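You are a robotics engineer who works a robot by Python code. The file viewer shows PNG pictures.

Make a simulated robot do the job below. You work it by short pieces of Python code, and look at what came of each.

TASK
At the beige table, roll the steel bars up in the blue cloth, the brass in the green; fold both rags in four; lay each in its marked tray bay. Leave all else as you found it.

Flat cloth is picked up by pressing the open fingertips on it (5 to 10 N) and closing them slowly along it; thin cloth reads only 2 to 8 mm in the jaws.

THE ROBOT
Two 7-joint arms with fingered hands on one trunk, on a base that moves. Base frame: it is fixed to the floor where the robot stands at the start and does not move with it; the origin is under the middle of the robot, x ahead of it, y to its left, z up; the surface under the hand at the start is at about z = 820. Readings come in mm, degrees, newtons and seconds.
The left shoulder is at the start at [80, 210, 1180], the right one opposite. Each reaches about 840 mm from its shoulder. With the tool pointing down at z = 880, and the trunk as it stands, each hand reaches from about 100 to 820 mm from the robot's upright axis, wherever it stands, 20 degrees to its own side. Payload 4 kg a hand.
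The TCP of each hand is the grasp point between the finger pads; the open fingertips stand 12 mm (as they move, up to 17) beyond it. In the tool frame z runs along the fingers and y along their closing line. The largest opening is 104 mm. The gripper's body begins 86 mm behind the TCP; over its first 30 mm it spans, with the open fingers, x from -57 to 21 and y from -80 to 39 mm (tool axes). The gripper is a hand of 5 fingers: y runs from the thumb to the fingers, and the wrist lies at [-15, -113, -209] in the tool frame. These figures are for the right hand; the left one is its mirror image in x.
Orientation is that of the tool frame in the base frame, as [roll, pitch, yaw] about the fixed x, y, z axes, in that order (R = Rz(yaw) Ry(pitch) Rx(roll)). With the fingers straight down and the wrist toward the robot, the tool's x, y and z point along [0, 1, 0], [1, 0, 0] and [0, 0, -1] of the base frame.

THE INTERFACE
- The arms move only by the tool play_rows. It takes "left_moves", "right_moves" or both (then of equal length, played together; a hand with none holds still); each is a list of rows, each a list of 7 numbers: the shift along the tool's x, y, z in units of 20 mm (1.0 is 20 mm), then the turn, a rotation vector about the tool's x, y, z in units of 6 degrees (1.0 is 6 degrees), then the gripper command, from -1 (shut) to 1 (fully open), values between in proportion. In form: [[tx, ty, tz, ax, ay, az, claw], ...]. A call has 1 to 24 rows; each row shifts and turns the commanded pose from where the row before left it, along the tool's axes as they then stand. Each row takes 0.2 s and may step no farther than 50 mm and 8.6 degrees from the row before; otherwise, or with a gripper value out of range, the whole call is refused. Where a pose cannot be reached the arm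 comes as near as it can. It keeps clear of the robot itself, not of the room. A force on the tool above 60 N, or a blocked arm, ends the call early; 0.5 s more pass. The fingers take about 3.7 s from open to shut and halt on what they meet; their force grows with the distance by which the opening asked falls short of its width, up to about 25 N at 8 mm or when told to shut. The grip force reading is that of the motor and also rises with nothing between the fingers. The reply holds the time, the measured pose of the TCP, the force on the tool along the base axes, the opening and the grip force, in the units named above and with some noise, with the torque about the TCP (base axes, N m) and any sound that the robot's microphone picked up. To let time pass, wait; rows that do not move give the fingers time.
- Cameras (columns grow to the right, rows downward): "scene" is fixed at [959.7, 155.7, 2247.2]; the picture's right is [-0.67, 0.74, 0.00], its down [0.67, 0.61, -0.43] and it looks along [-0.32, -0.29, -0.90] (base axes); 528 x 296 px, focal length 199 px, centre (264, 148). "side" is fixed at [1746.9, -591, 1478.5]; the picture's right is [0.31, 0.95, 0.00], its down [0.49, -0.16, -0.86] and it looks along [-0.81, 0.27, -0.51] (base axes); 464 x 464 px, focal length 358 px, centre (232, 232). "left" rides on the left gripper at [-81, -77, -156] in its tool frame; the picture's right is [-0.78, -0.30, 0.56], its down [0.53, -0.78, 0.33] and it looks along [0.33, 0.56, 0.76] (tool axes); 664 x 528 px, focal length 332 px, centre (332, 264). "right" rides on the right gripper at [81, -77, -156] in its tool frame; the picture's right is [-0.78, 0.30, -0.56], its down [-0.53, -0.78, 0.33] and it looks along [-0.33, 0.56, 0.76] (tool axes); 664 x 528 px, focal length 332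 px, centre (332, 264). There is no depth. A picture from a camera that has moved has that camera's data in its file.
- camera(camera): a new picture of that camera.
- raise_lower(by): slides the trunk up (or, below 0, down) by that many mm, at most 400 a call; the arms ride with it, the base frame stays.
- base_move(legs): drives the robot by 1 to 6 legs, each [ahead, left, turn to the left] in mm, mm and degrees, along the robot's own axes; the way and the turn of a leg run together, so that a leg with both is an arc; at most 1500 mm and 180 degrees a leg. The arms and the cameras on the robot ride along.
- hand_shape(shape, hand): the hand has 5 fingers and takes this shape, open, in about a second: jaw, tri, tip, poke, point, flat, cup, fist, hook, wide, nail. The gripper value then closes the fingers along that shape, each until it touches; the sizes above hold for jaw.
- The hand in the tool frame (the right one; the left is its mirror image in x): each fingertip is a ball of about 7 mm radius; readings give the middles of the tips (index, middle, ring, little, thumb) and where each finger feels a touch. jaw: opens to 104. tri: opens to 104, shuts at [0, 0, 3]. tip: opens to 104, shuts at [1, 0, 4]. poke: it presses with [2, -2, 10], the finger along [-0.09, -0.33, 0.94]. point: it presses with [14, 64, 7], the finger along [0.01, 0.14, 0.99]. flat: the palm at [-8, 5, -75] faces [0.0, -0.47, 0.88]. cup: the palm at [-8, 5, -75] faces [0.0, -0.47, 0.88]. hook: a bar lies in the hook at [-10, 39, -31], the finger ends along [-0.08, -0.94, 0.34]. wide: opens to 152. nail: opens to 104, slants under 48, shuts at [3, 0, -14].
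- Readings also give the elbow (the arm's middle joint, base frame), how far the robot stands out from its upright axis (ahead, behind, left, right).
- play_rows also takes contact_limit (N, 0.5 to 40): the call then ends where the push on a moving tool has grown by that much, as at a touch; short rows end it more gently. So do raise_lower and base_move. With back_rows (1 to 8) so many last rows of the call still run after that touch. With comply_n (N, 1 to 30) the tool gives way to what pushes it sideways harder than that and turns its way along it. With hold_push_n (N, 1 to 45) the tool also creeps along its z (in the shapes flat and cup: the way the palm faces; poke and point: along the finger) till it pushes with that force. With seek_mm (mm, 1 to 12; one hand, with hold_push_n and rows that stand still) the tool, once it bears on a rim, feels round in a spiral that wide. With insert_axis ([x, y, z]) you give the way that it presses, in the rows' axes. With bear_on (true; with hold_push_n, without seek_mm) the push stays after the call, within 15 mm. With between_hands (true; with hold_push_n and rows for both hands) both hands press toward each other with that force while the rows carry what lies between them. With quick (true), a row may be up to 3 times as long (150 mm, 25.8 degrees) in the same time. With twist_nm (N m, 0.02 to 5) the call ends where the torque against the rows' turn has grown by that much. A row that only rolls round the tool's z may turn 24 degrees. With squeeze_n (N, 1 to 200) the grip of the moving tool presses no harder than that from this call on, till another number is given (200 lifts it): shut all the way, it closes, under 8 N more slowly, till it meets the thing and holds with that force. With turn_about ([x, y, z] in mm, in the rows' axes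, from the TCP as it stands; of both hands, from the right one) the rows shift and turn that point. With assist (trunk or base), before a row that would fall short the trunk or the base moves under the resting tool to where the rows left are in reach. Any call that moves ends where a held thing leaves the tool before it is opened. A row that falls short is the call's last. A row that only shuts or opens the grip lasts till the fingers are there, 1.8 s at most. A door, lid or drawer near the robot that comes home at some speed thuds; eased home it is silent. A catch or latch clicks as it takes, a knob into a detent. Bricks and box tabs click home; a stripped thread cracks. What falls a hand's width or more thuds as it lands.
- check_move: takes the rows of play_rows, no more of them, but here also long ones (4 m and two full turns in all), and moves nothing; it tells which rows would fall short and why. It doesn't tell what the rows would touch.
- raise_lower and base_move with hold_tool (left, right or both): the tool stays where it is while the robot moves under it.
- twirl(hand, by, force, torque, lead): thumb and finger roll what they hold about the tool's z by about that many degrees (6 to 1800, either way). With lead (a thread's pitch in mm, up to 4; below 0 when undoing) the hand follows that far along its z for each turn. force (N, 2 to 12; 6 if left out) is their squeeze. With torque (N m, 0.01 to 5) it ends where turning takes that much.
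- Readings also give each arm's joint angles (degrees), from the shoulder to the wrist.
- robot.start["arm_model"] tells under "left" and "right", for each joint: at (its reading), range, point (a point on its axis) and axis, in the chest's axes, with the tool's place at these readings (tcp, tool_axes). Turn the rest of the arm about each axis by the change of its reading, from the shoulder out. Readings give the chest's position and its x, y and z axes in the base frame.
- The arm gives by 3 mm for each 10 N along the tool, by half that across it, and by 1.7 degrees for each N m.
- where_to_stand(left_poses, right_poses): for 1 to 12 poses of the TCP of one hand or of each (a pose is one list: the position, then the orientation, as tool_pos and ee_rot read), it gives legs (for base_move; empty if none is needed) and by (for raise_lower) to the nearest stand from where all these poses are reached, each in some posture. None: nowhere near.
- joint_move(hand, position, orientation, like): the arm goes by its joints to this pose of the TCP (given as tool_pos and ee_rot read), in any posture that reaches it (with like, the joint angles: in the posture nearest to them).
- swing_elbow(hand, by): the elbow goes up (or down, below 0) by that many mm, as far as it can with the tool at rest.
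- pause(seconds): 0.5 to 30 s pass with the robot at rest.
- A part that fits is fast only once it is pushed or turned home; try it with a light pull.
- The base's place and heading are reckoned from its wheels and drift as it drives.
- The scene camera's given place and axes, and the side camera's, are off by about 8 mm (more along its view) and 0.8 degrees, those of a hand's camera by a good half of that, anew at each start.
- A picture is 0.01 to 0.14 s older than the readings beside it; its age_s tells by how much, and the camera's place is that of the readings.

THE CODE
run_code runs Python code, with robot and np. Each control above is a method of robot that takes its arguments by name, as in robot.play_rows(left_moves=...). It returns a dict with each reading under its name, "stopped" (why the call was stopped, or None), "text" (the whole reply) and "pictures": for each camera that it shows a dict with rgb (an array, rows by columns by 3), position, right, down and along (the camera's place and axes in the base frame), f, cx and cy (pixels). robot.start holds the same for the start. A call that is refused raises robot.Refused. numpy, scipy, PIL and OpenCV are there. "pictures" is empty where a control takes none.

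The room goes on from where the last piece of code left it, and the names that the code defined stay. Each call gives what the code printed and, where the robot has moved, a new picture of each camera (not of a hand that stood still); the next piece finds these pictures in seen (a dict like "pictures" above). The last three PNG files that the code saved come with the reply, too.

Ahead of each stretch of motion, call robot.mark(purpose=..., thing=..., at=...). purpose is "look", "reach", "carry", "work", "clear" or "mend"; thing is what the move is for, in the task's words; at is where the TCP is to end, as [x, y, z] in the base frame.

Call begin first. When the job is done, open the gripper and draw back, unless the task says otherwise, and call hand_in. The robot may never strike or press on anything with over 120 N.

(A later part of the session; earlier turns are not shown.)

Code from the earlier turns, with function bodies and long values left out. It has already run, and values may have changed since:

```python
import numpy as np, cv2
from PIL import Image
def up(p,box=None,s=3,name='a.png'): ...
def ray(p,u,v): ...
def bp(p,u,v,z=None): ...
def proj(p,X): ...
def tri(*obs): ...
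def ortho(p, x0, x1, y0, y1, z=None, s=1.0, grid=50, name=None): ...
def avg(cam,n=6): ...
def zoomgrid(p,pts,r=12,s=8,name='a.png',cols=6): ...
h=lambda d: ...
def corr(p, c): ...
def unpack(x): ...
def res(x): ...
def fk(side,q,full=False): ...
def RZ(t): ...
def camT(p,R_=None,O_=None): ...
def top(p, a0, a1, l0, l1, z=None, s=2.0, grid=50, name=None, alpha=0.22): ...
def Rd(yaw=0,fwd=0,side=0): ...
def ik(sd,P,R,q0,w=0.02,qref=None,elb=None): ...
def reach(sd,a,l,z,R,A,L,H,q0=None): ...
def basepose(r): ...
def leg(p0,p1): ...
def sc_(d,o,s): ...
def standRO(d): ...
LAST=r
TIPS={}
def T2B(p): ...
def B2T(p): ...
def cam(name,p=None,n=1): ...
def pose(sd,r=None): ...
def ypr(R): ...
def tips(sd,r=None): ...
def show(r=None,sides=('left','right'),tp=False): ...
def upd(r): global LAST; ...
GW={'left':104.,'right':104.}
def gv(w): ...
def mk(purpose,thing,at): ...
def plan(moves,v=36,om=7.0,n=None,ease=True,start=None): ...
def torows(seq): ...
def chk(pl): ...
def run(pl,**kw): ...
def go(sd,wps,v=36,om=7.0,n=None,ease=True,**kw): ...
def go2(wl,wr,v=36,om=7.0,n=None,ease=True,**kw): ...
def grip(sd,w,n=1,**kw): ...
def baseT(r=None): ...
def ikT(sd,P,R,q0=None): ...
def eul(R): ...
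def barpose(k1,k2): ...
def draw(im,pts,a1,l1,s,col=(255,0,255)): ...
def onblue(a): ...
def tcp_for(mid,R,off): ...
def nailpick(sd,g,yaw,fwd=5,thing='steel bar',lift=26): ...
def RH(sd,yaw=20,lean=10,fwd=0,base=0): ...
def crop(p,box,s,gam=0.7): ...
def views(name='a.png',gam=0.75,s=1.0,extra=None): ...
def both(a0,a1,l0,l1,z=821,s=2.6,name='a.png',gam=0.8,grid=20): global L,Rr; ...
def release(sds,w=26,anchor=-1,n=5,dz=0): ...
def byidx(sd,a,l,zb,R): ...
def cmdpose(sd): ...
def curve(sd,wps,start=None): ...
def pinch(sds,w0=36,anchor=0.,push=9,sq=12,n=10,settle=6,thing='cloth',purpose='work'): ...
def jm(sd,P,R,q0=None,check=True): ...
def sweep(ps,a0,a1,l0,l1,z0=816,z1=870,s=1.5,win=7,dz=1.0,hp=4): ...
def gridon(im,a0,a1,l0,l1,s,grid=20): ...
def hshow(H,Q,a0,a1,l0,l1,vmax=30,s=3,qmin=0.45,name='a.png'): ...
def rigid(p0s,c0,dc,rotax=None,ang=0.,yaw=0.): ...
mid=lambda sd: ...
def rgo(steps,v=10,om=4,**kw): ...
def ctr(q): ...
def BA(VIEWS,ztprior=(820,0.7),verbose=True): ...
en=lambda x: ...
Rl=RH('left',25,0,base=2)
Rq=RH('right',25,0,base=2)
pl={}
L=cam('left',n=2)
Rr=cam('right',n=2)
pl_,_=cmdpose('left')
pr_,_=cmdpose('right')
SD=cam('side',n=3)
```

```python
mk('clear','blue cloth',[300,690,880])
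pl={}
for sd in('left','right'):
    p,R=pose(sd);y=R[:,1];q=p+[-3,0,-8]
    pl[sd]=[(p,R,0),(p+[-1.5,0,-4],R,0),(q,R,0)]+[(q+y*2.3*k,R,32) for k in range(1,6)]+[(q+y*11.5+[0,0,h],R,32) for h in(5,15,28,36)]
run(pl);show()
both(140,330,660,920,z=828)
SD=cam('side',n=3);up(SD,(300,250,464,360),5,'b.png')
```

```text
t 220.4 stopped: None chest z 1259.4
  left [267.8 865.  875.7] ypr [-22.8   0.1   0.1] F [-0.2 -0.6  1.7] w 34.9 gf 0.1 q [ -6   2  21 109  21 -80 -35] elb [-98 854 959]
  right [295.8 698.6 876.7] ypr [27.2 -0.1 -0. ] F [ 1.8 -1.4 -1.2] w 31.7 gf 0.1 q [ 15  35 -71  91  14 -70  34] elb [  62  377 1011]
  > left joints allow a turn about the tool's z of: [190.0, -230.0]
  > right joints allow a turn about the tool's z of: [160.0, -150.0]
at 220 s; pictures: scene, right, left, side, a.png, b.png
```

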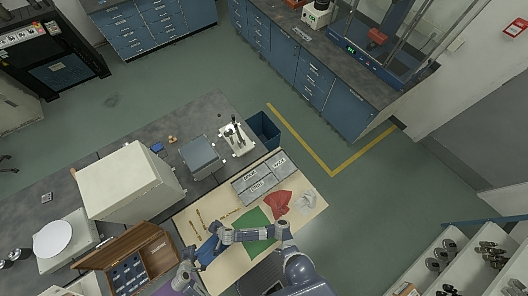

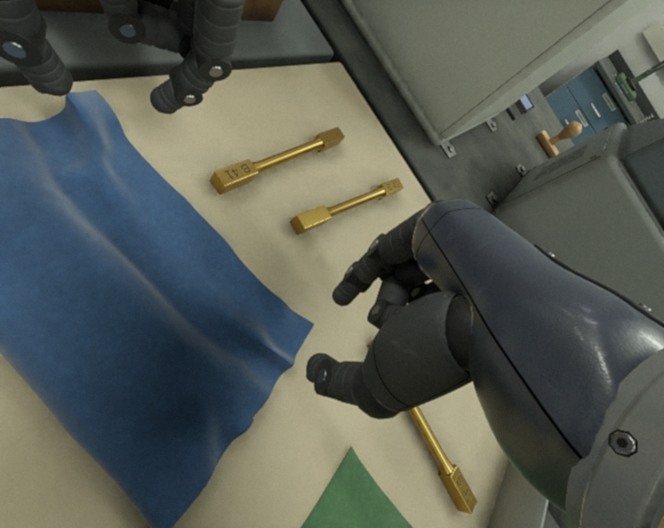

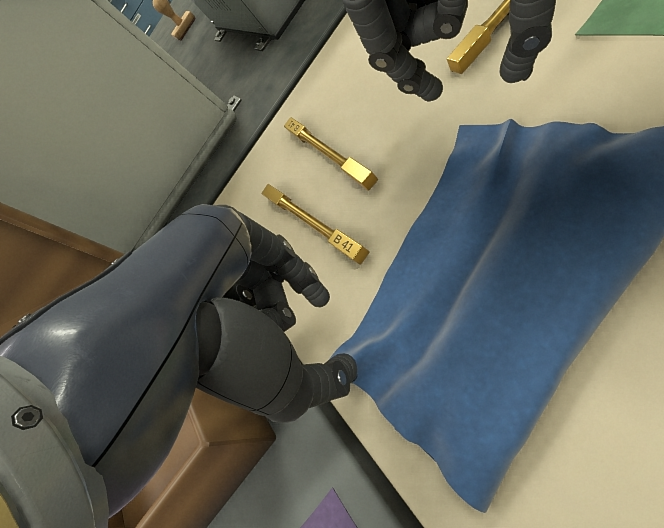

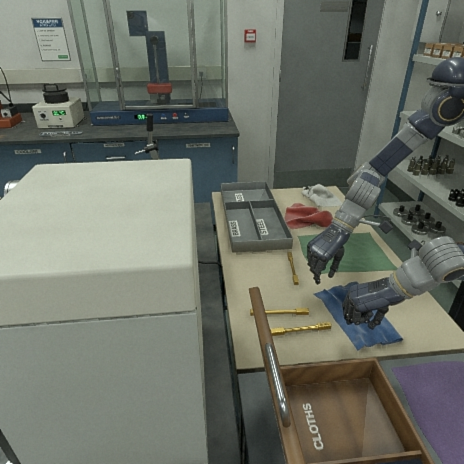

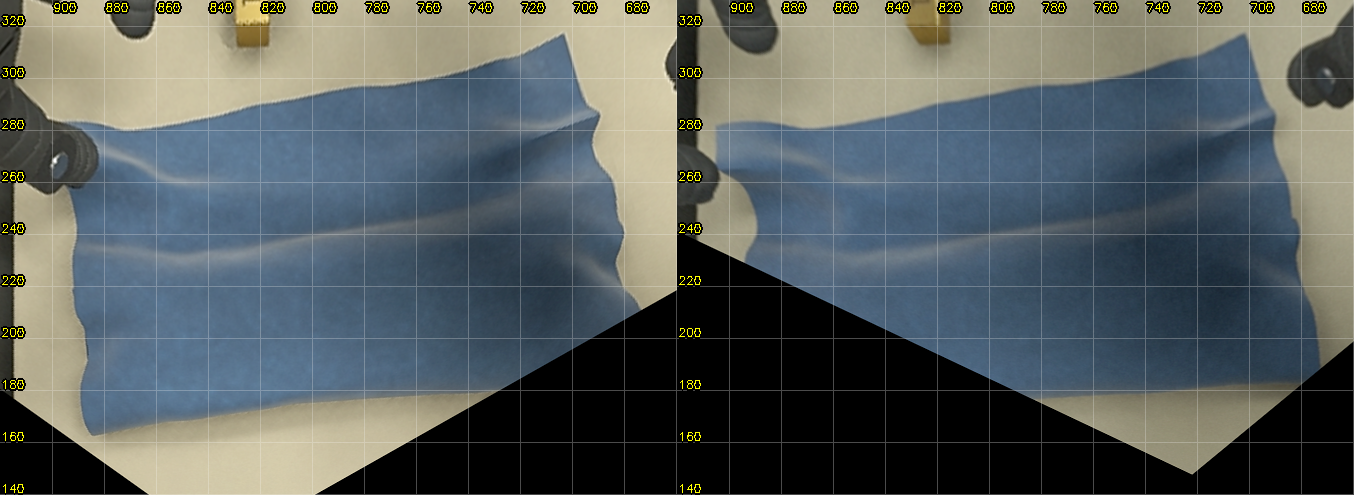

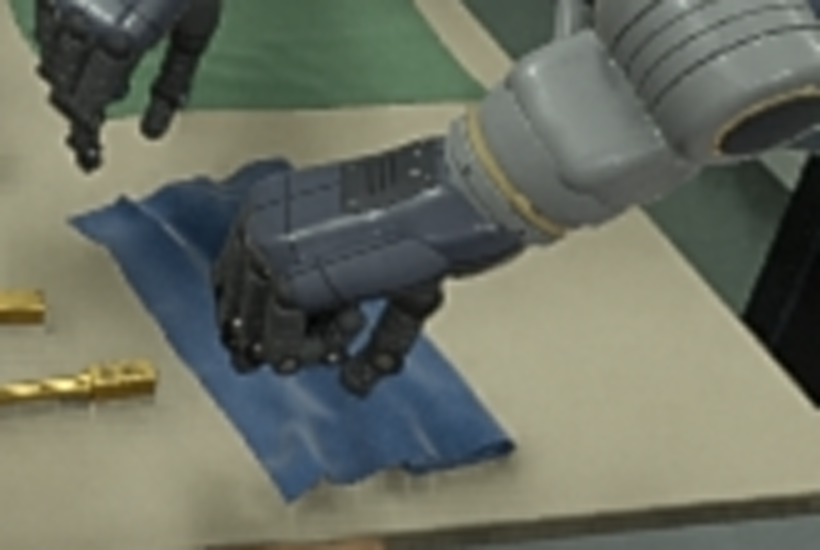

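```python
L=cam('left',n=8);Rr=cam('right',n=8)
H,Q=sweep([L,Rr],150,330,660,920,z0=819,z1=850,win=8,hp=2.0)
im=hshow(H,Q,150,330,660,920,vmax=30,name=None,qmin=0.35)
Image.fromarray(np.vstack([im,en(top(L,150,330,660,920,z=835,s=3,grid=20))])).save('a.png')
```

```text
at 220 s; pictures: a.png
```

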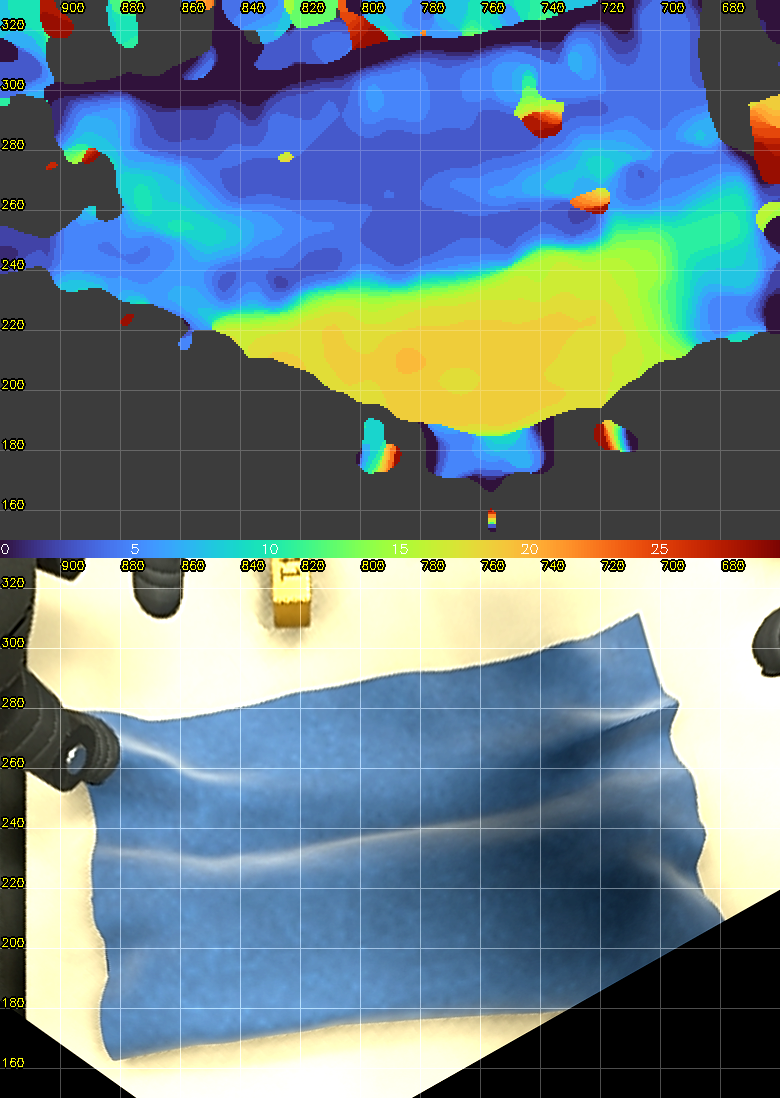

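```python
import inspect
both(130,350,650,920,z=830,s=2.6)
Image.fromarray(np.hstack([L['rgb'],Rr['rgb']])).save('b.png')
S=cam('side',n=3);C=cam('scene',n=3)
im=np.hstack([cv2.resize(S['rgb'],None,fx=1.6,fy=1.6,interpolation=cv2.INTER_CUBIC)[:740],cv2.resize(C['rgb'][20:205,150:350],None,fx=4,fy=4,interpolation=cv2.INTER_CUBIC)[:740]])
Image.fromarray(im).save('c.png')
show(tp=True)
```

```text
t 220.4 stopped: None chest z 1259.4
  left [267.8 865.  875.7] ypr [-22.8   0.1   0.1] F [-0.2 -0.6  1.7] w 34.9 gf 0.1 q [ -6   2  21 109  21 -80 -35] elb [-98 854 959]
    tips [[0.0, 22.5, 4.1], [8.9, -3.7, -47.0], [24.7, -7.3, -54.8], [37.4, -8.5, -62.4], [0.5, -23.4, 3.2]] low 44.6
  right [295.8 698.6 876.7] ypr [27.2 -0.1 -0. ] F [ 1.8 -1.4 -1.2] w 31.7 gf 0.1 q [ 15  35 -71  91  14 -70  34] elb [  62  377 1011]
    tips [[-0.3, 23.1, 3.3], [-8.6, -4.3, -46.8], [-25.3, -6.8, -55.5], [-36.8, -7.6, -61.3], [-0.2, -24.7, 2.8]] low 46.4
  > left joints allow a turn about the tool's z of: [190.0, -230.0]
  > right joints allow a turn about the tool's z of: [160.0, -150.0]
at 220 s; pictures: a.png, b.png, c.png
```

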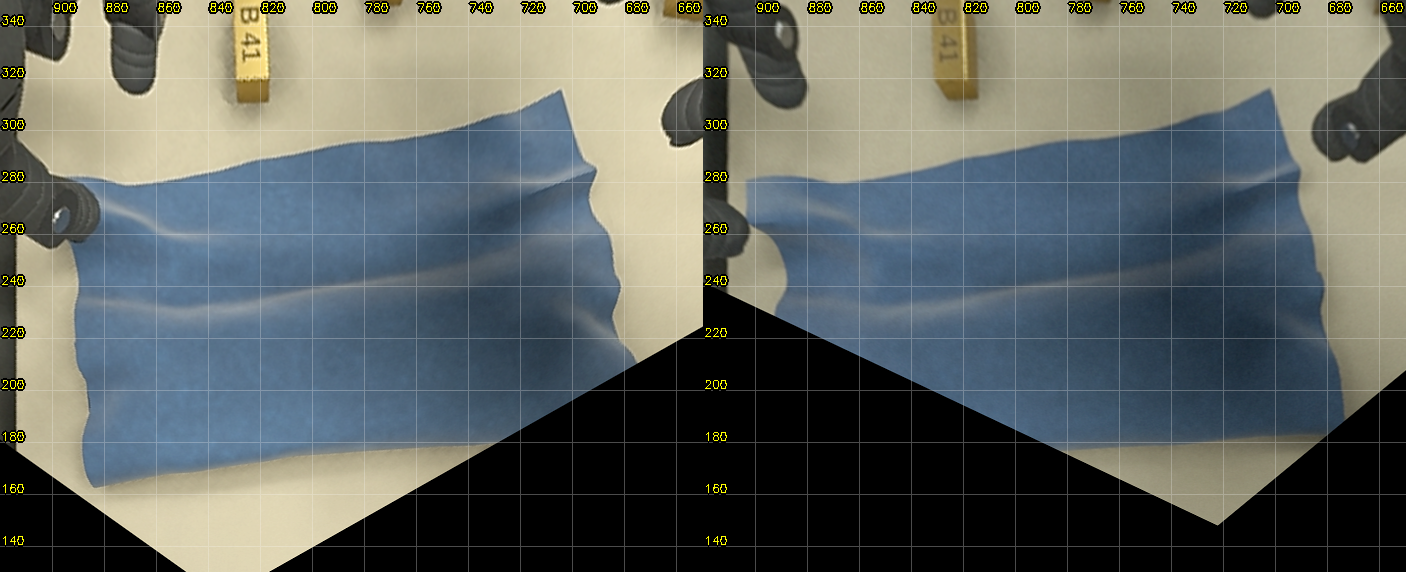

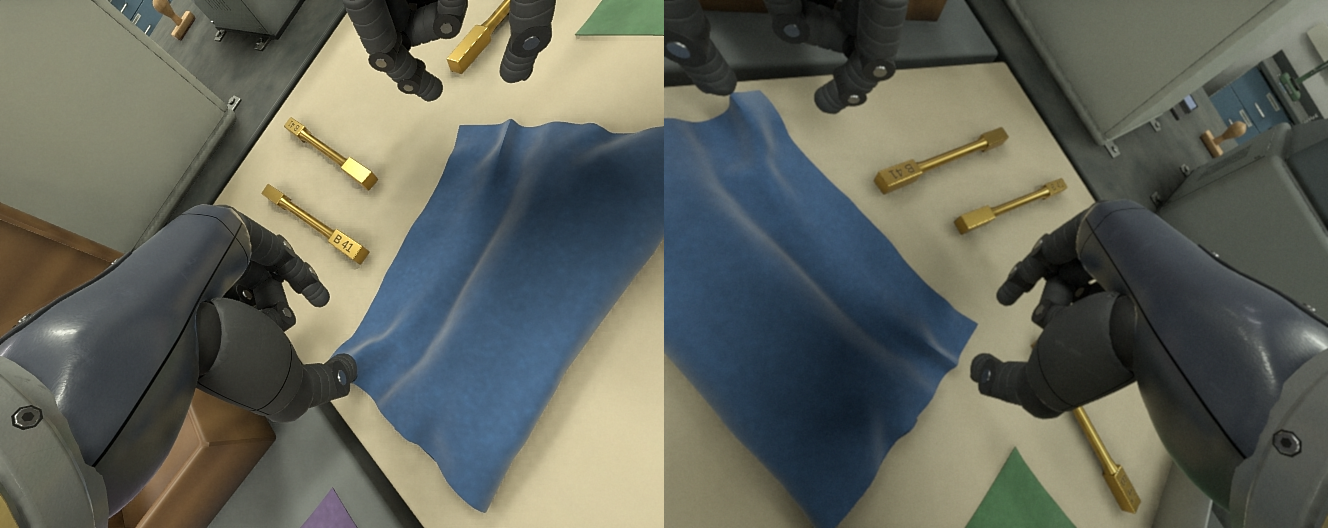

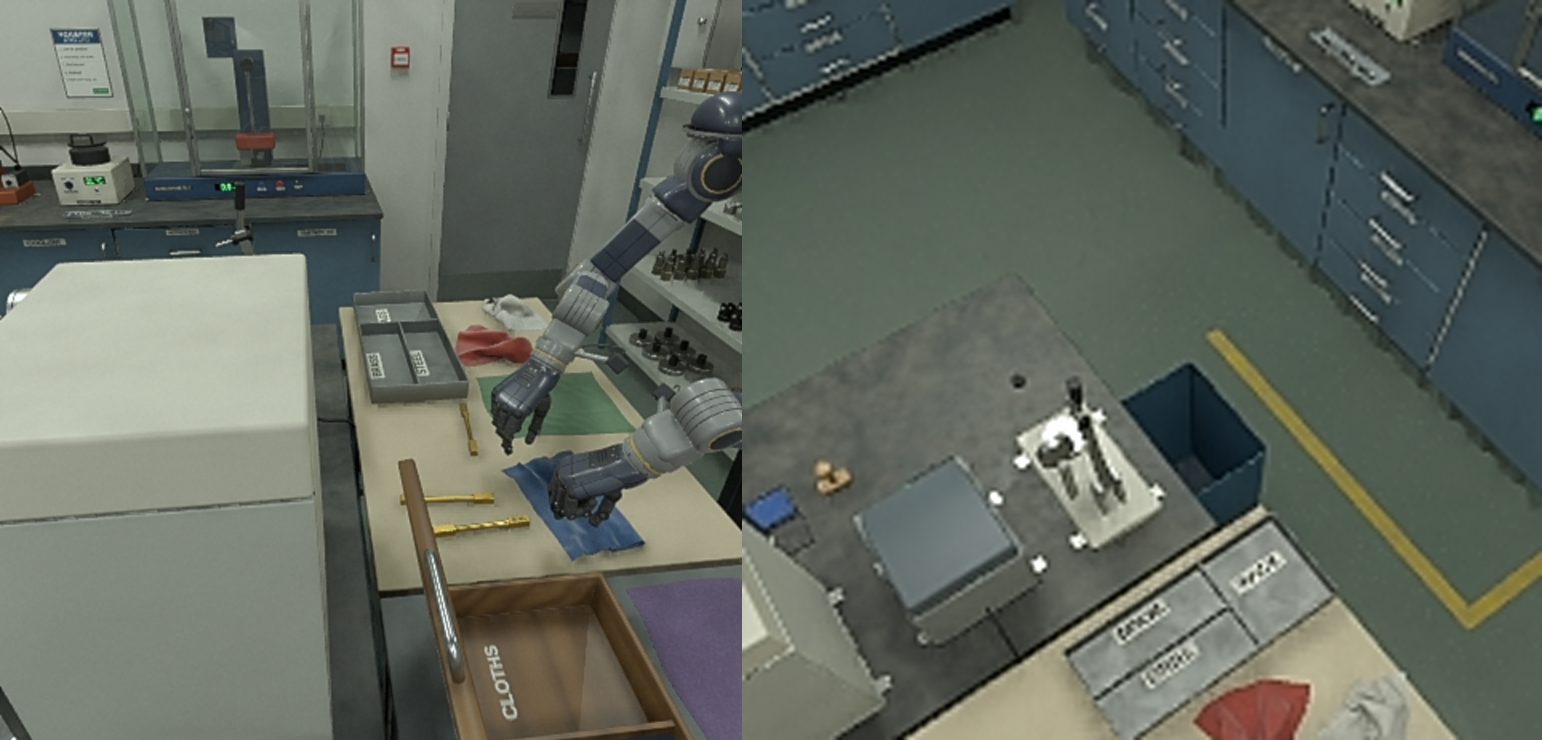

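```python
L=cam('left',n=8);Rr=cam('right',n=8)
H,Q=sweep([L,Rr],150,320,670,910,z0=816,z1=855,win=8,hp=2)
hshow(H,Q,150,320,670,910,vmax=25,s=4,qmin=0.35)
for l in range(700,880,15):
    j=int((910-l)*1.5);print(l,[int(np.median(H[int((320-a)*1.5)-2:int((320-a)*1.5)+3,j-4:j+5])) for a in range(170,262,5)])
```

```text
700 [-4, -4, -4, -4, -4, 34, 34, -3, 16, 15, 14, 14, 13, 14, 14, 14, 13, 11, 7]
715 [34, 29, 23, 15, 17, 17, 17, 18, 18, 18, 18, 18, 17, 16, 16, 15, 13, 11, 8]
730 [-4, -4, -4, 34, 34, 18, 18, 18, 18, 18, 19, 18, 17, 17, 17, 14, 6, 3, 3]
745 [-4, 6, 7, 7, 18, 19, 19, 19, 19, 19, 19, 18, 18, 17, 16, 11, 4, 3, 4]
760 [-1, 5, 6, 9, 19, 19, 19, 19, 19, 19, 19, 19, 18, 15, 8, 4, 3, 3, 3]
775 [5, 0, 0, 3, 19, 18, 18, 18, 19, 19, 19, 19, 17, 12, 6, 4, 3, 3, 3]
790 [34, 23, 21, 20, 19, 18, 19, 19, 19, 19, 18, 17, 16, 8, 4, 3, 3, 3, 3]
805 [-4, -4, -4, -4, 15, 18, 19, 19, 19, 19, 18, 18, 16, 10, 4, 3, 3, 4, 4]
820 [11, 7, 5, -1, -4, -4, 34, 34, 18, 18, 18, 16, 11, 5, 4, 4, 4, 5, 4]
835 [-2, 10, 5, 20, 20, 21, 21, 19, 18, 18, 17, 12, 7, 5, 4, 5, 6, 6, 6]
850 [-4, -4, -4, 7, 17, 15, 34, 34, 2, -4, 7, 9, 6, 5, 5, 7, 9, 9, 7]
865 [-4, -4, -2, 18, -4, 2, 1, 1, 34, 34, 34, 34, 6, 6, 6, 5, 6, 10, 9]
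at 220 s; pictures: a.png
```

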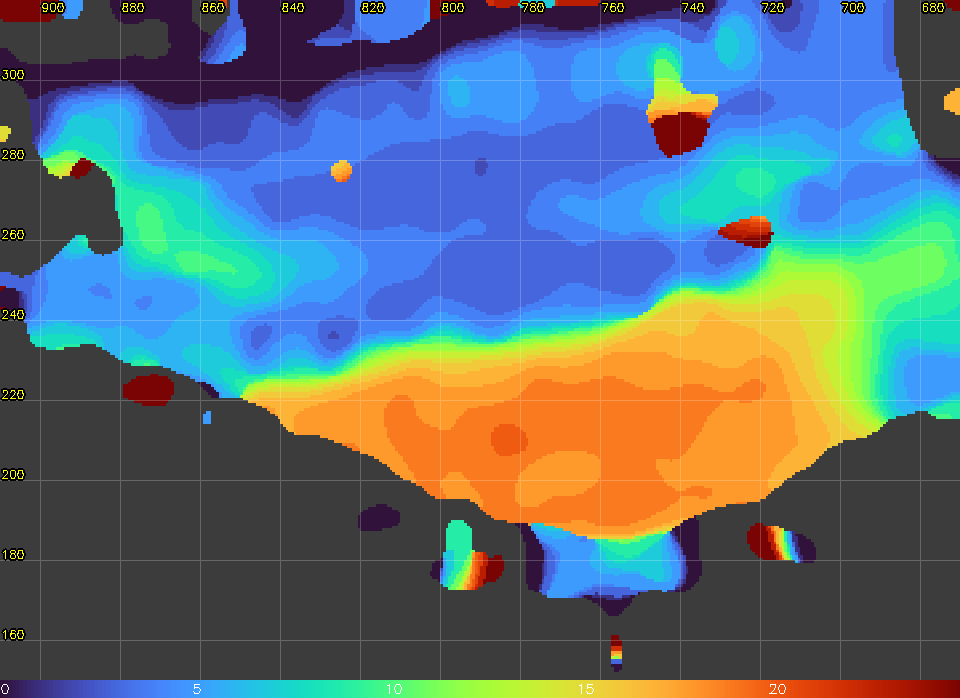

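```python
YB=7.0;ax=np.array([-np.sin(np.radians(YB)),np.cos(np.radians(YB)),0]);nr=np.array([np.cos(np.radians(YB)),np.sin(np.radians(YB)),0])
cB=np.array([206.5,783,0.])
RG={sd:RH(sd,yaw=3,lean=21,base=YB) for sd in('left','right')}
PG={'left':cB+ax*58.5+[-1,0,0],'right':cB-ax*58.5+[1,0,0]}
for sd in PG:
    t=[x for x in TIPS[(sd,'tip')] if 60<x[0]<85][-2:];print(sd,[(w,f[0],f[4]) for w,f in t])
    # ball centres 4 mm along tool z
    PG[sd]=PG[sd]-RG[sd][:,2]*4*np.array([1,1,0]);print(PG[sd],ikT(sd,PG[sd]+[0,0,832],RG[sd],np.array(LAST[sd+'_joint angles']))[:2])
pl=plan({sd:[(PG[sd]+[6,0,868],RG[sd],72),(PG[sd]+[0,0,852],RG[sd],72)] for sd in PG},v=24,om=6)
chk(pl)
```

```text
left [(81.6, [-0.1, 49.6, 3.8], [0.6, -50.1, 2.8]), (76.5, [0.6, 45.1, 4.1], [0.0, -45.5, 3.5])]
[198.27064947 842.4939298    0.        ] (array([  2.7442379 , -20.14770213,  12.89716589, 113.06903331,
        30.68872802, -60.06380633,  -9.1357532 ]), np.float64(0.010316859008320136))
right [(79.7, [-0.2, 44.5, 5.6], [-0.7, -45.7, 2.9])]
[214.87827635 723.52435599   0.        ] (array([ 23.51588115,   0.85274658, -64.06467258,  97.78025396,
        -2.66709123, -56.48013413,  37.77679086]), np.float64(0.015249484623422706))
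check(8 rows): every row is in reach
left fingertips at the last pose, as now bent (base frame): [[1282.0, -68.0, 848.0], [1313.0, -46.0, 892.0], [1331.0, -45.0, 894.0], [1344.0, -46.0, 896.0], [1289.0, -22.0, 849.0]]
right fingertips at the last pose, as now bent (base frame): [[1168.0, -60.0, 848.0], [1143.0, -32.0, 892.0], [1124.0, -29.0, 894.0], [1112.0, -27.0, 896.0], [1169.0, -12.0, 849.0]]
at 220 s; pictures: scene, side
```

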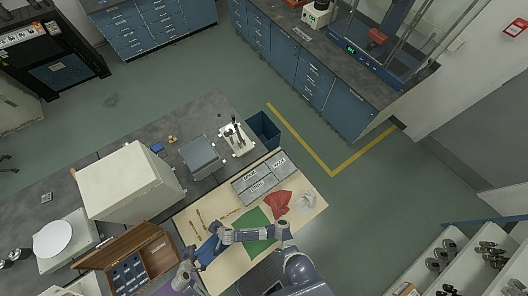

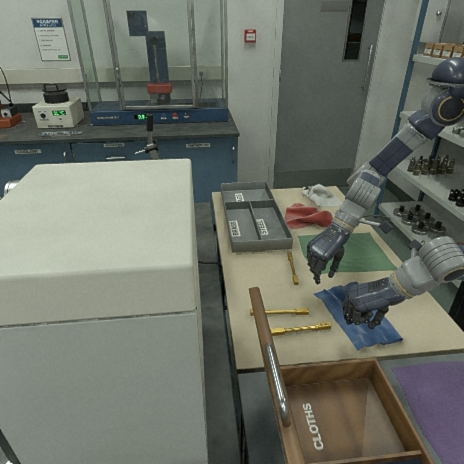

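```python
mk('reach','blue cloth roll',PG['left']+[0,0,832])
run(pl);show(tp=True)
both(140,330,660,910,z=826,s=2.8)
def ovl(p,sd,z=827,col=(255,0,0)):
    T=tips(sd)[[0,4]].copy();T[:,2]=z;return T
for sd in PG: print(sd,tips(sd)[[0,4]].round(1))
Image.fromarray(np.hstack([L['rgb'],Rr['rgb']])).save('b.png')
```

```text
t 222.5 stopped: None chest z 1259.5
  left [198.5 843.1 851.7] ypr [  3.9  -0.1 -21. ] F [-0.4  0.7  3.2] w 68.8 gf 0.0 q [ -3 -20  18 117  31 -63  -6] elb [-211  862  984]
    tips [[-0.3, 41.4, 4.5], [8.9, -3.7, -47.0], [24.7, -7.3, -54.8], [37.4, -8.5, -62.4], [0.1, -44.3, 3.5]] low 20.5
  right [214.6 724.2 850.9] ypr [ 9.7 -0.3 20.9] F [ 2.5  0.9 -0.1] w 73.9 gf 0.1 q [ 30   4 -74 101  -2 -61  42] elb [-90 415 960]
    tips [[0.3, 42.6, 3.7], [-8.6, -4.3, -46.8], [-25.3, -6.8, -55.5], [-36.8, -7.6, -61.3], [0.5, -44.0, 3.1]] low 20.3
  > left joints allow a turn about the tool's z of: [80.0, -90.0]
  > right joints allow a turn about the tool's z of: [120.0, -220.0]
left [[239.9 844.  847.5]
 [154.3 838.9 848.5]]
right [[256.3 733.  847.3]
 [171.  718.3 848.4]]
at 222 s; pictures: scene, right, left, side, a.png, b.png
```

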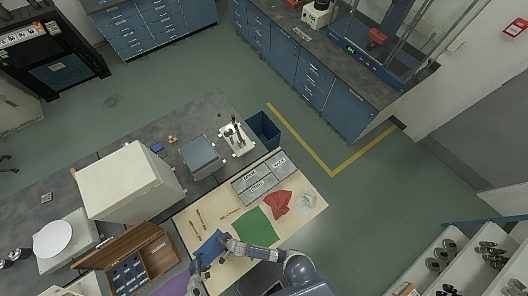

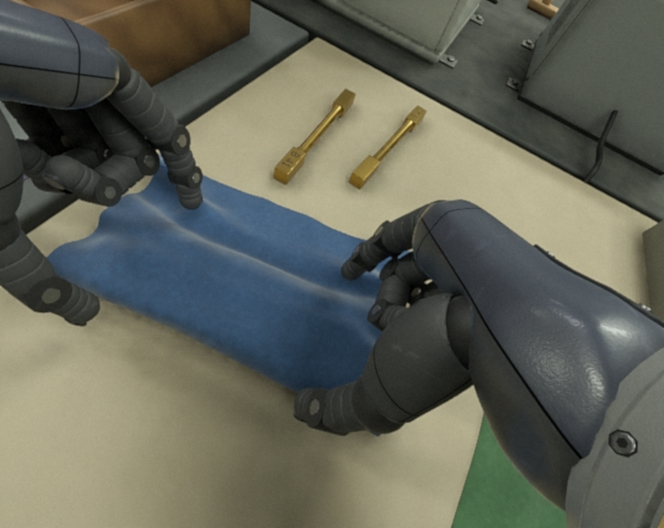

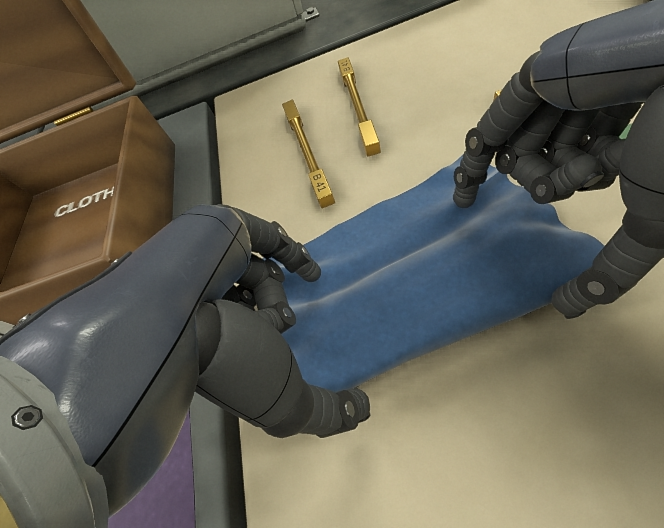

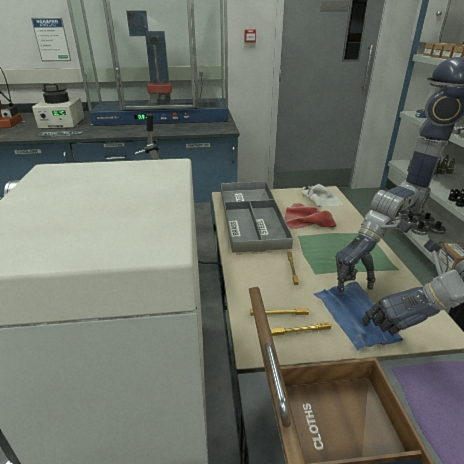

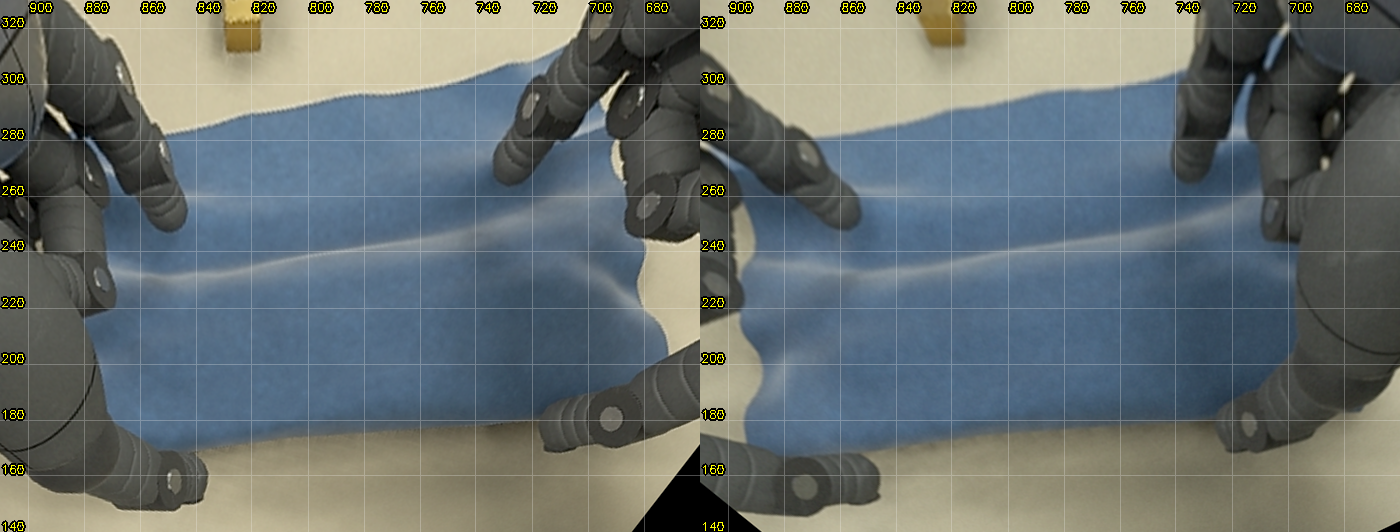

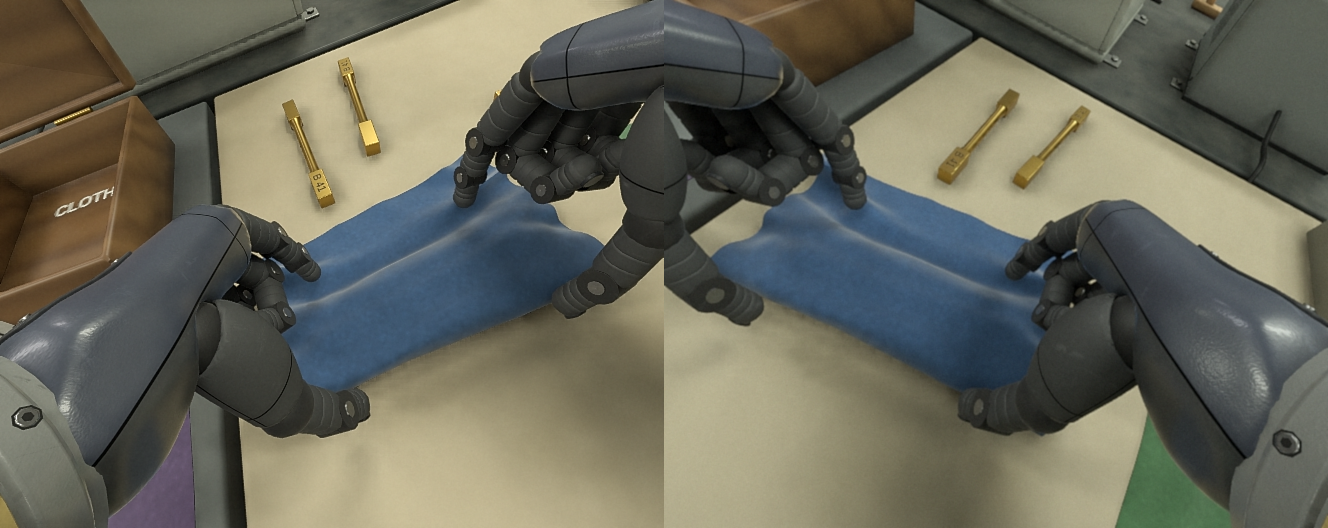

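```python
go2([(PG['left']+[-1,0,832.5],RG['left'],72)],[(PG['right']+[-1,0,832.5],RG['right'],72)],v=10)
show(tp=True)
mk('reach','blue cloth roll',PG['left']+[0,0,831])
rows={}
for sd in PG:
    rw=[[0,0,0,0,0,0,gv(72)]]*3
    for k,w in enumerate(np.linspace(72,30,8)[1:]): rw.append([0,(1.0 if k<4 else 0)/20,0,0,0,0,gv(w)])
    rw+=[[0,0,0,0,0,0,-1]]*2;rows[sd+'_moves']=rw
upd(robot.play_rows(**rows,hold_push_n=5,squeeze_n=20))
GW['left']=GW['right']=0
show(tp=True)
for sd in PG: print(sd,tips(sd)[[0,4]].round(1),np.linalg.norm(np.subtract(*tips(sd)[[0,4]])).round(1))
both(140,330,660,910,z=826,s=2.8)
```

```text
t 223.5 stopped: None chest z 1259.5
  left [197.3 842.3 832.4] ypr [  3.9  -0.  -21. ] F [ 0.1 -1.4 -0.3] w 68.8 gf 0.0 q [ -3 -21  17 114  32 -59  -8] elb [-216  863  987]
    tips [[-0.3, 41.4, 4.5], [8.9, -3.7, -47.0], [24.7, -7.3, -54.8], [37.4, -8.5, -62.4], [0.1, -44.3, 3.5]] low 1.3
  right [214.6 723.  832.9] ypr [10.3  0.3 20.9] F [ 0.5 -0.4 -1.3] w 73.9 gf 0.1 q [ 32   0 -73  98  -3 -56  37] elb [-110  427  960]
    tips [[0.3, 42.6, 3.7], [-8.6, -4.3, -46.8], [-25.3, -6.8, -55.5], [-36.8, -7.6, -61.3], [0.5, -44.0, 3.1]] low 2.8
  > left joints allow a turn about the tool's z of: [90.0, -90.0]
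  > right joints allow a turn about the tool's z of: [0.0, -210.0]
t 226.6 stopped: None chest z 1259.5
  left [200.5 841.7 832.3] ypr [  3.9  -0.1 -21. ] F [-0.4 -1.1  5.3] w 35.8 gf 19.8 q [ -3 -20  17 113  31 -59  -7] elb [-211  863  985]
    tips [[-0.2, 24.1, 4.0], [8.8, -3.1, -57.7], [24.9, -6.2, -65.3], [36.7, -6.3, -70.2], [-0.8, -28.1, 2.8]] low 1.6
  right [216.6 725.5 832.2] ypr [10.4 -0.  21.1] F [-0.6 -1.2  4.9] w 35.8 gf 19.8 q [ 31   3 -73  97  -2 -57  40] elb [-97 420 960]
    tips [[-0.6, 24.8, 3.9], [-7.6, -2.1, -57.6], [-24.9, -6.2, -64.8], [-36.2, -5.8, -69.8], [1.2, -27.4, 3.0]] low 1.3
  > left_mean force: [-1.73, 1.23, 6.3]
  > left_touch: [[-0.3, 18.9, 5.1], -, -, -, [2.3, -27.1, 9.0]]
  > right_mean force: [-1.1, 1.15, 4.89]
  > right_touch: [-, -, -, -, [-3.0, -27.5, 10.7]]
  > left joints allow a turn about the tool's z of: [90.0, -90.0]
  > right joints allow a turn about the tool's z of: [140.0, -210.0]
left [[224.7 841.7 828.6]
 [172.6 838.  830. ]] 52.2
right [[240.8 730.8 828.3]
 [189.2 722.7 829.8]] 52.2
at 227 s; pictures: scene, right, left, side, a.png
```

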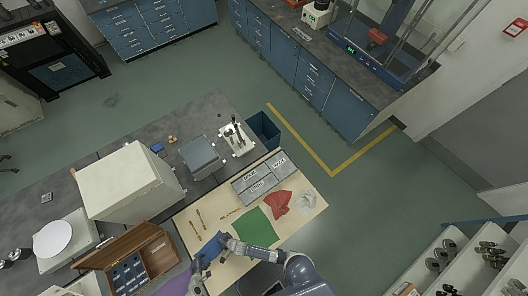

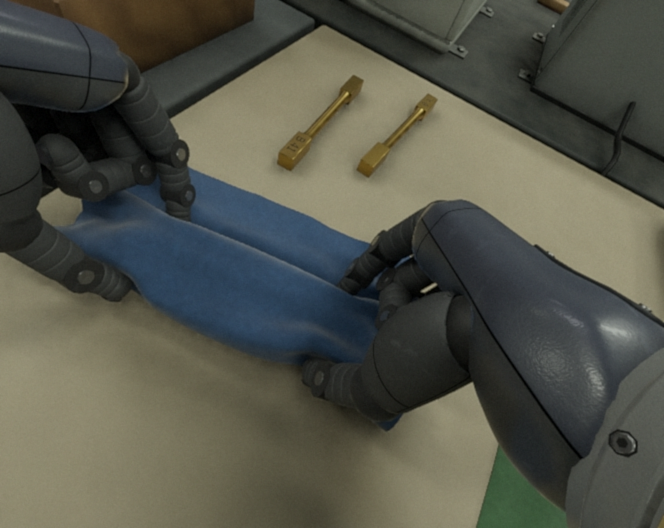

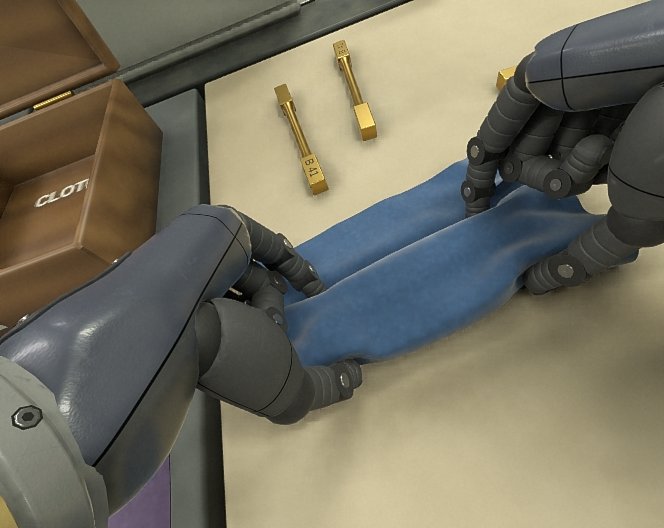

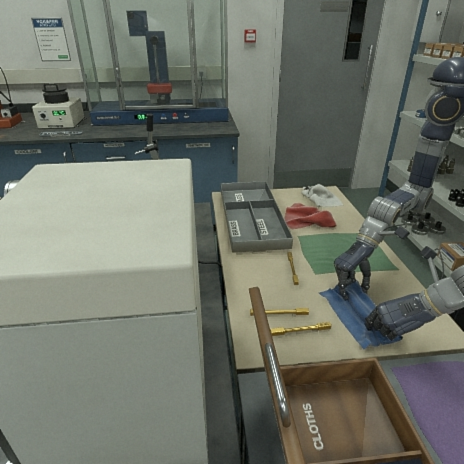

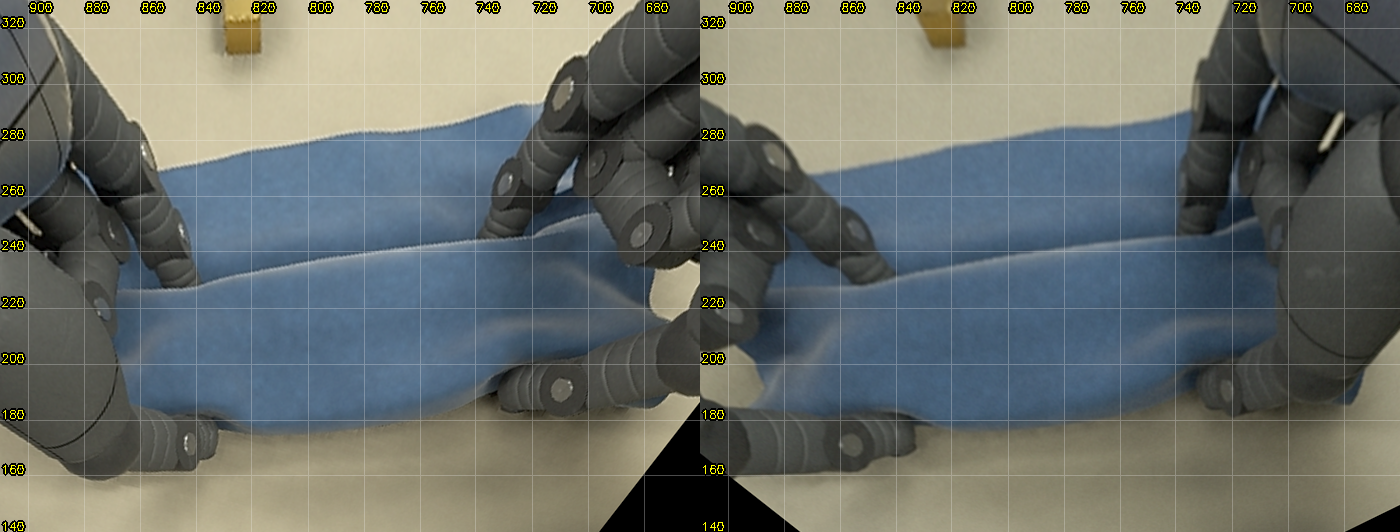

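```python
G0={sd:(pose(sd)[0],RG[sd]) for sd in PG};c0=(G0['left'][0]+G0['right'][0])/2
mk('work','blue cloth roll',G0['left'][0]+[0,0,10])
rgo([([0,0,10],)],v=5)
show(tp=True)
A=[cam('left'),cam('right')]
upd(robot.pause(seconds=1.0));show(tp=True)
Bq=[cam('left'),cam('right')]
for sd in PG: print(sd,tips(sd)[[0,4]].round(1),np.linalg.norm(np.subtract(*tips(sd)[[0,4]])).round(1))
def cr(p,x0,y0,x1,y1,s=2.2): return cv2.resize(p['rgb'][y0:y1,x0:x1],None,fx=s,fy=s,interpolation=cv2.INTER_CUBIC)
im=np.vstack([np.hstack([cr(X[0],270,170,640,400,2),cr(X[1],40,170,410,400,2)]) for X in(A,Bq)])
Image.fromarray((255*(im/255.)**0.75).astype(np.uint8)).save('a.png')
```

```text
t 227.9 stopped: None chest z 1259.4
  left [201.2 841.7 841.3] ypr [  4.  -0. -21.] F [-0.1 -2.6 -0.3] w 34.6 gf 19.5 q [ -3 -20  17 115  31 -61  -6] elb [-211  863  984]
    tips [[-0.4, 26.7, 4.1], [8.7, -3.2, -59.4], [25.6, -3.6, -66.7], [36.7, -6.3, -70.2], [-0.5, -26.5, 2.7]] low 10.6
  right [218.1 725.8 840.3] ypr [ 9.9  0.2 21.2] F [ 1.   2.4 -1.8] w 35.8 gf 18.4 q [ 30   3 -73  99  -2 -58  41] elb [-95 418 960]
    tips [[-0.5, 26.3, 4.3], [-7.6, -2.2, -58.4], [-24.6, -4.2, -66.9], [-37.7, -5.3, -70.2], [1.2, -27.4, 3.0]] low 9.2
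  > left_touch: [-, -, -, -, [-0.9, -19.7, 2.7]]
  > right_touch: [-, -, -, -, [1.1, -19.2, 2.7]]
  > left joints allow a turn about the tool's z of: [80.0, -90.0]
  > right joints allow a turn about the tool's z of: [130.0, -210.0]
t 228.9 stopped: None chest z 1259.4
  left [201.2 841.8 842. ] ypr [  3.9  -0.1 -21. ] F [-0.7 -3.  -1.7] w 32.3 gf 19.6 q [ -3 -20  17 115  30 -61  -6] elb [-211  863  984]
    tips [[0.6, 25.1, 4.4], [8.7, -3.2, -59.4], [25.6, -3.6, -66.7], [36.7, -6.3, -70.2], [-0.5, -26.5, 2.7]] low 10.6
  right [218.1 725.5 841.2] ypr [ 9.7  0.2 21.2] F [ 2.   0.6 -2. ] w 34.6 gf 20.2 q [ 30   3 -73  99  -3 -58  41] elb [-95 418 960]
    tips [[2.5, 26.3, 4.2], [-7.6, -2.2, -58.4], [-24.6, -4.2, -66.9], [-37.7, -5.3, -70.2], [0.6, -25.6, 3.2]] low 11.3
  > left_mean force: [-1.99, 0.62, -0.37]
  > left_touch: [[-0.3, 19.2, 3.4], -, -, -, [-0.3, -20.3, 3.1]]
  > right_mean force: [0.72, -1.7, -1.75]
  > right_touch: [-, -, -, -, [1.2, -18.4, 3.1]]
left [[226.3 842.5 837.6]
 [174.8 838.6 839.7]] 51.6
right [[243.4 733.7 838.3]
 [192.6 722.9 838.4]] 51.9
at 229 s; pictures: scene, right, left, side, a.png
```

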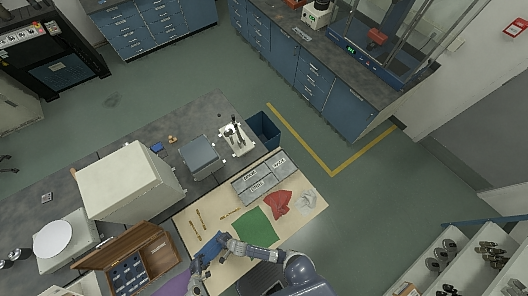

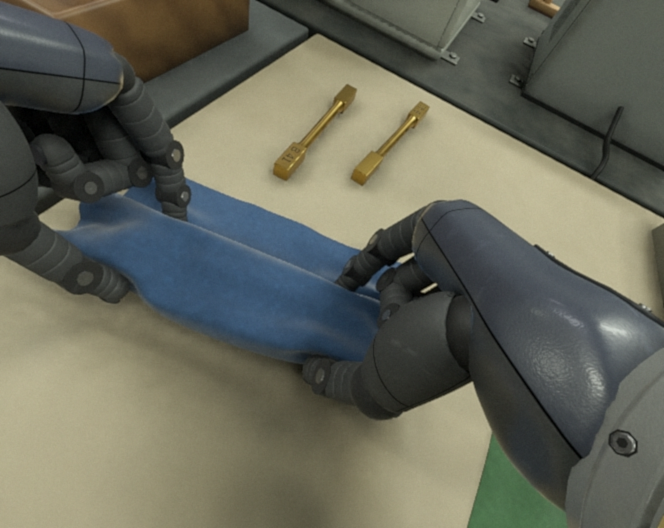

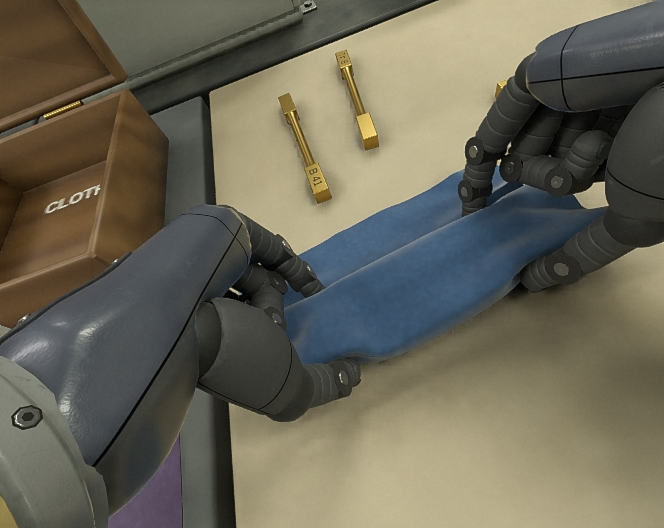

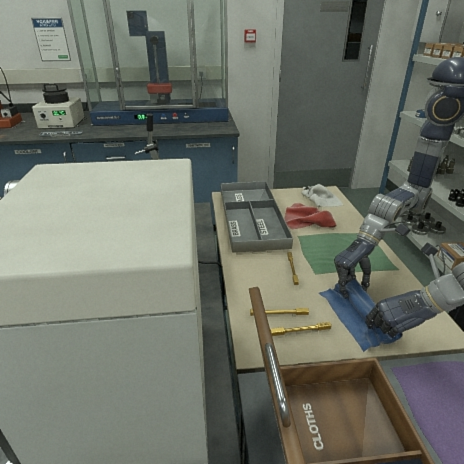

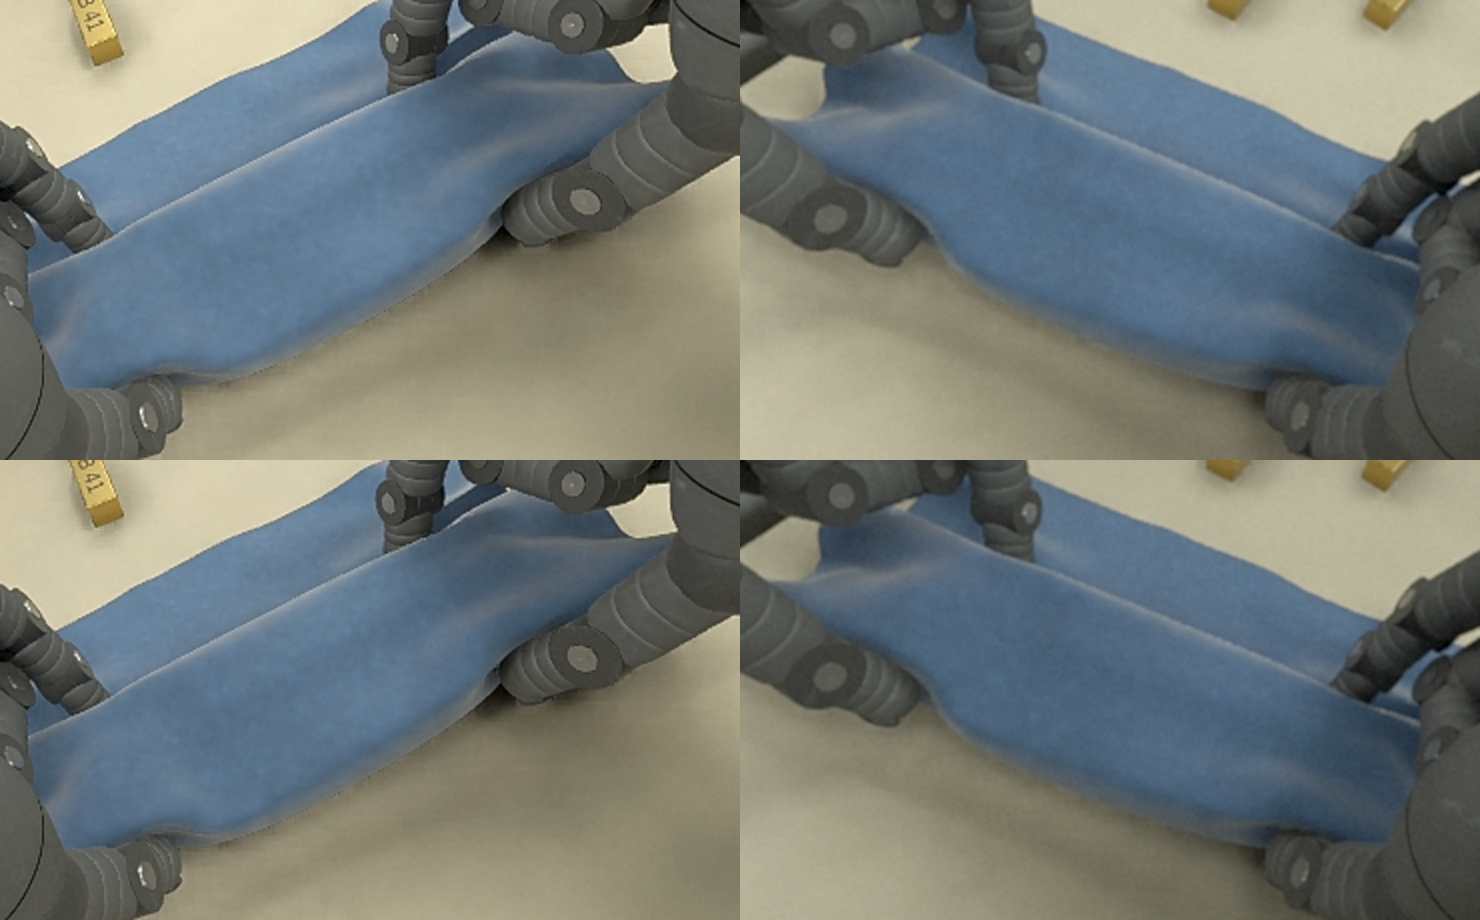

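```python
mk('work','blue cloth roll',G0['left'][0]+nr*45+[0,0,1])
rgo([(nr*-3+[0,0,30],),(nr*-5+[0,0,54],)],v=10)
show(tp=True)
for sd in PG: print(sd,tips(sd)[[0,4]].round(1),np.linalg.norm(np.subtract(*tips(sd)[[0,4]])).round(1))
S=cam('side',n=2);Image.fromarray(cv2.resize(S['rgb'][240:380,290:464],None,fx=6,fy=6,interpolation=cv2.INTER_CUBIC)).save('a.png')
```

```text
t 230.5 stopped: None chest z 1259.4
  left [195.3 841.6 886.2] ypr [  4.   -0.1 -21. ] F [-2.2 -0.5  0. ] w 32.3 gf 19.6 q [ -2 -19  18 123  30 -70  -3] elb [-204  861  982]
    tips [[0.6, 25.1, 4.4], [8.7, -3.2, -59.4], [25.6, -3.6, -66.7], [36.7, -6.3, -70.2], [-0.5, -26.5, 2.7]] low 54.8
  right [211.4 725.3 885.7] ypr [10.   0.5 20.8] F [ 1.  -2.4 -2.6] w 34.6 gf 19.8 q [ 26   8 -73 106  -2 -67  46] elb [-70 407 962]
    tips [[2.5, 26.3, 4.2], [-7.6, -2.2, -58.4], [-24.6, -4.2, -66.9], [-37.7, -5.3, -70.2], [1.8, -25.8, 3.0]] low 55.9
  > left_touch: [[0.5, 19.6, 4.1], -, -, -, [-0.1, -20.2, 2.4]]
  > right_touch: [-, -, -, -, [1.3, -19.4, 2.5]]
  > left joints allow a turn about the tool's z of: [80.0, -80.0]
  > right joints allow a turn about the tool's z of: [110.0, -220.0]
left [[220.4 842.3 881.8]
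 [169.  838.3 883.9]] 51.6
right [[236.7 733.6 882.9]
 [185.5 723.5 883.3]] 52.1
at 231 s; pictures: scene, right, left, side, a.png
```

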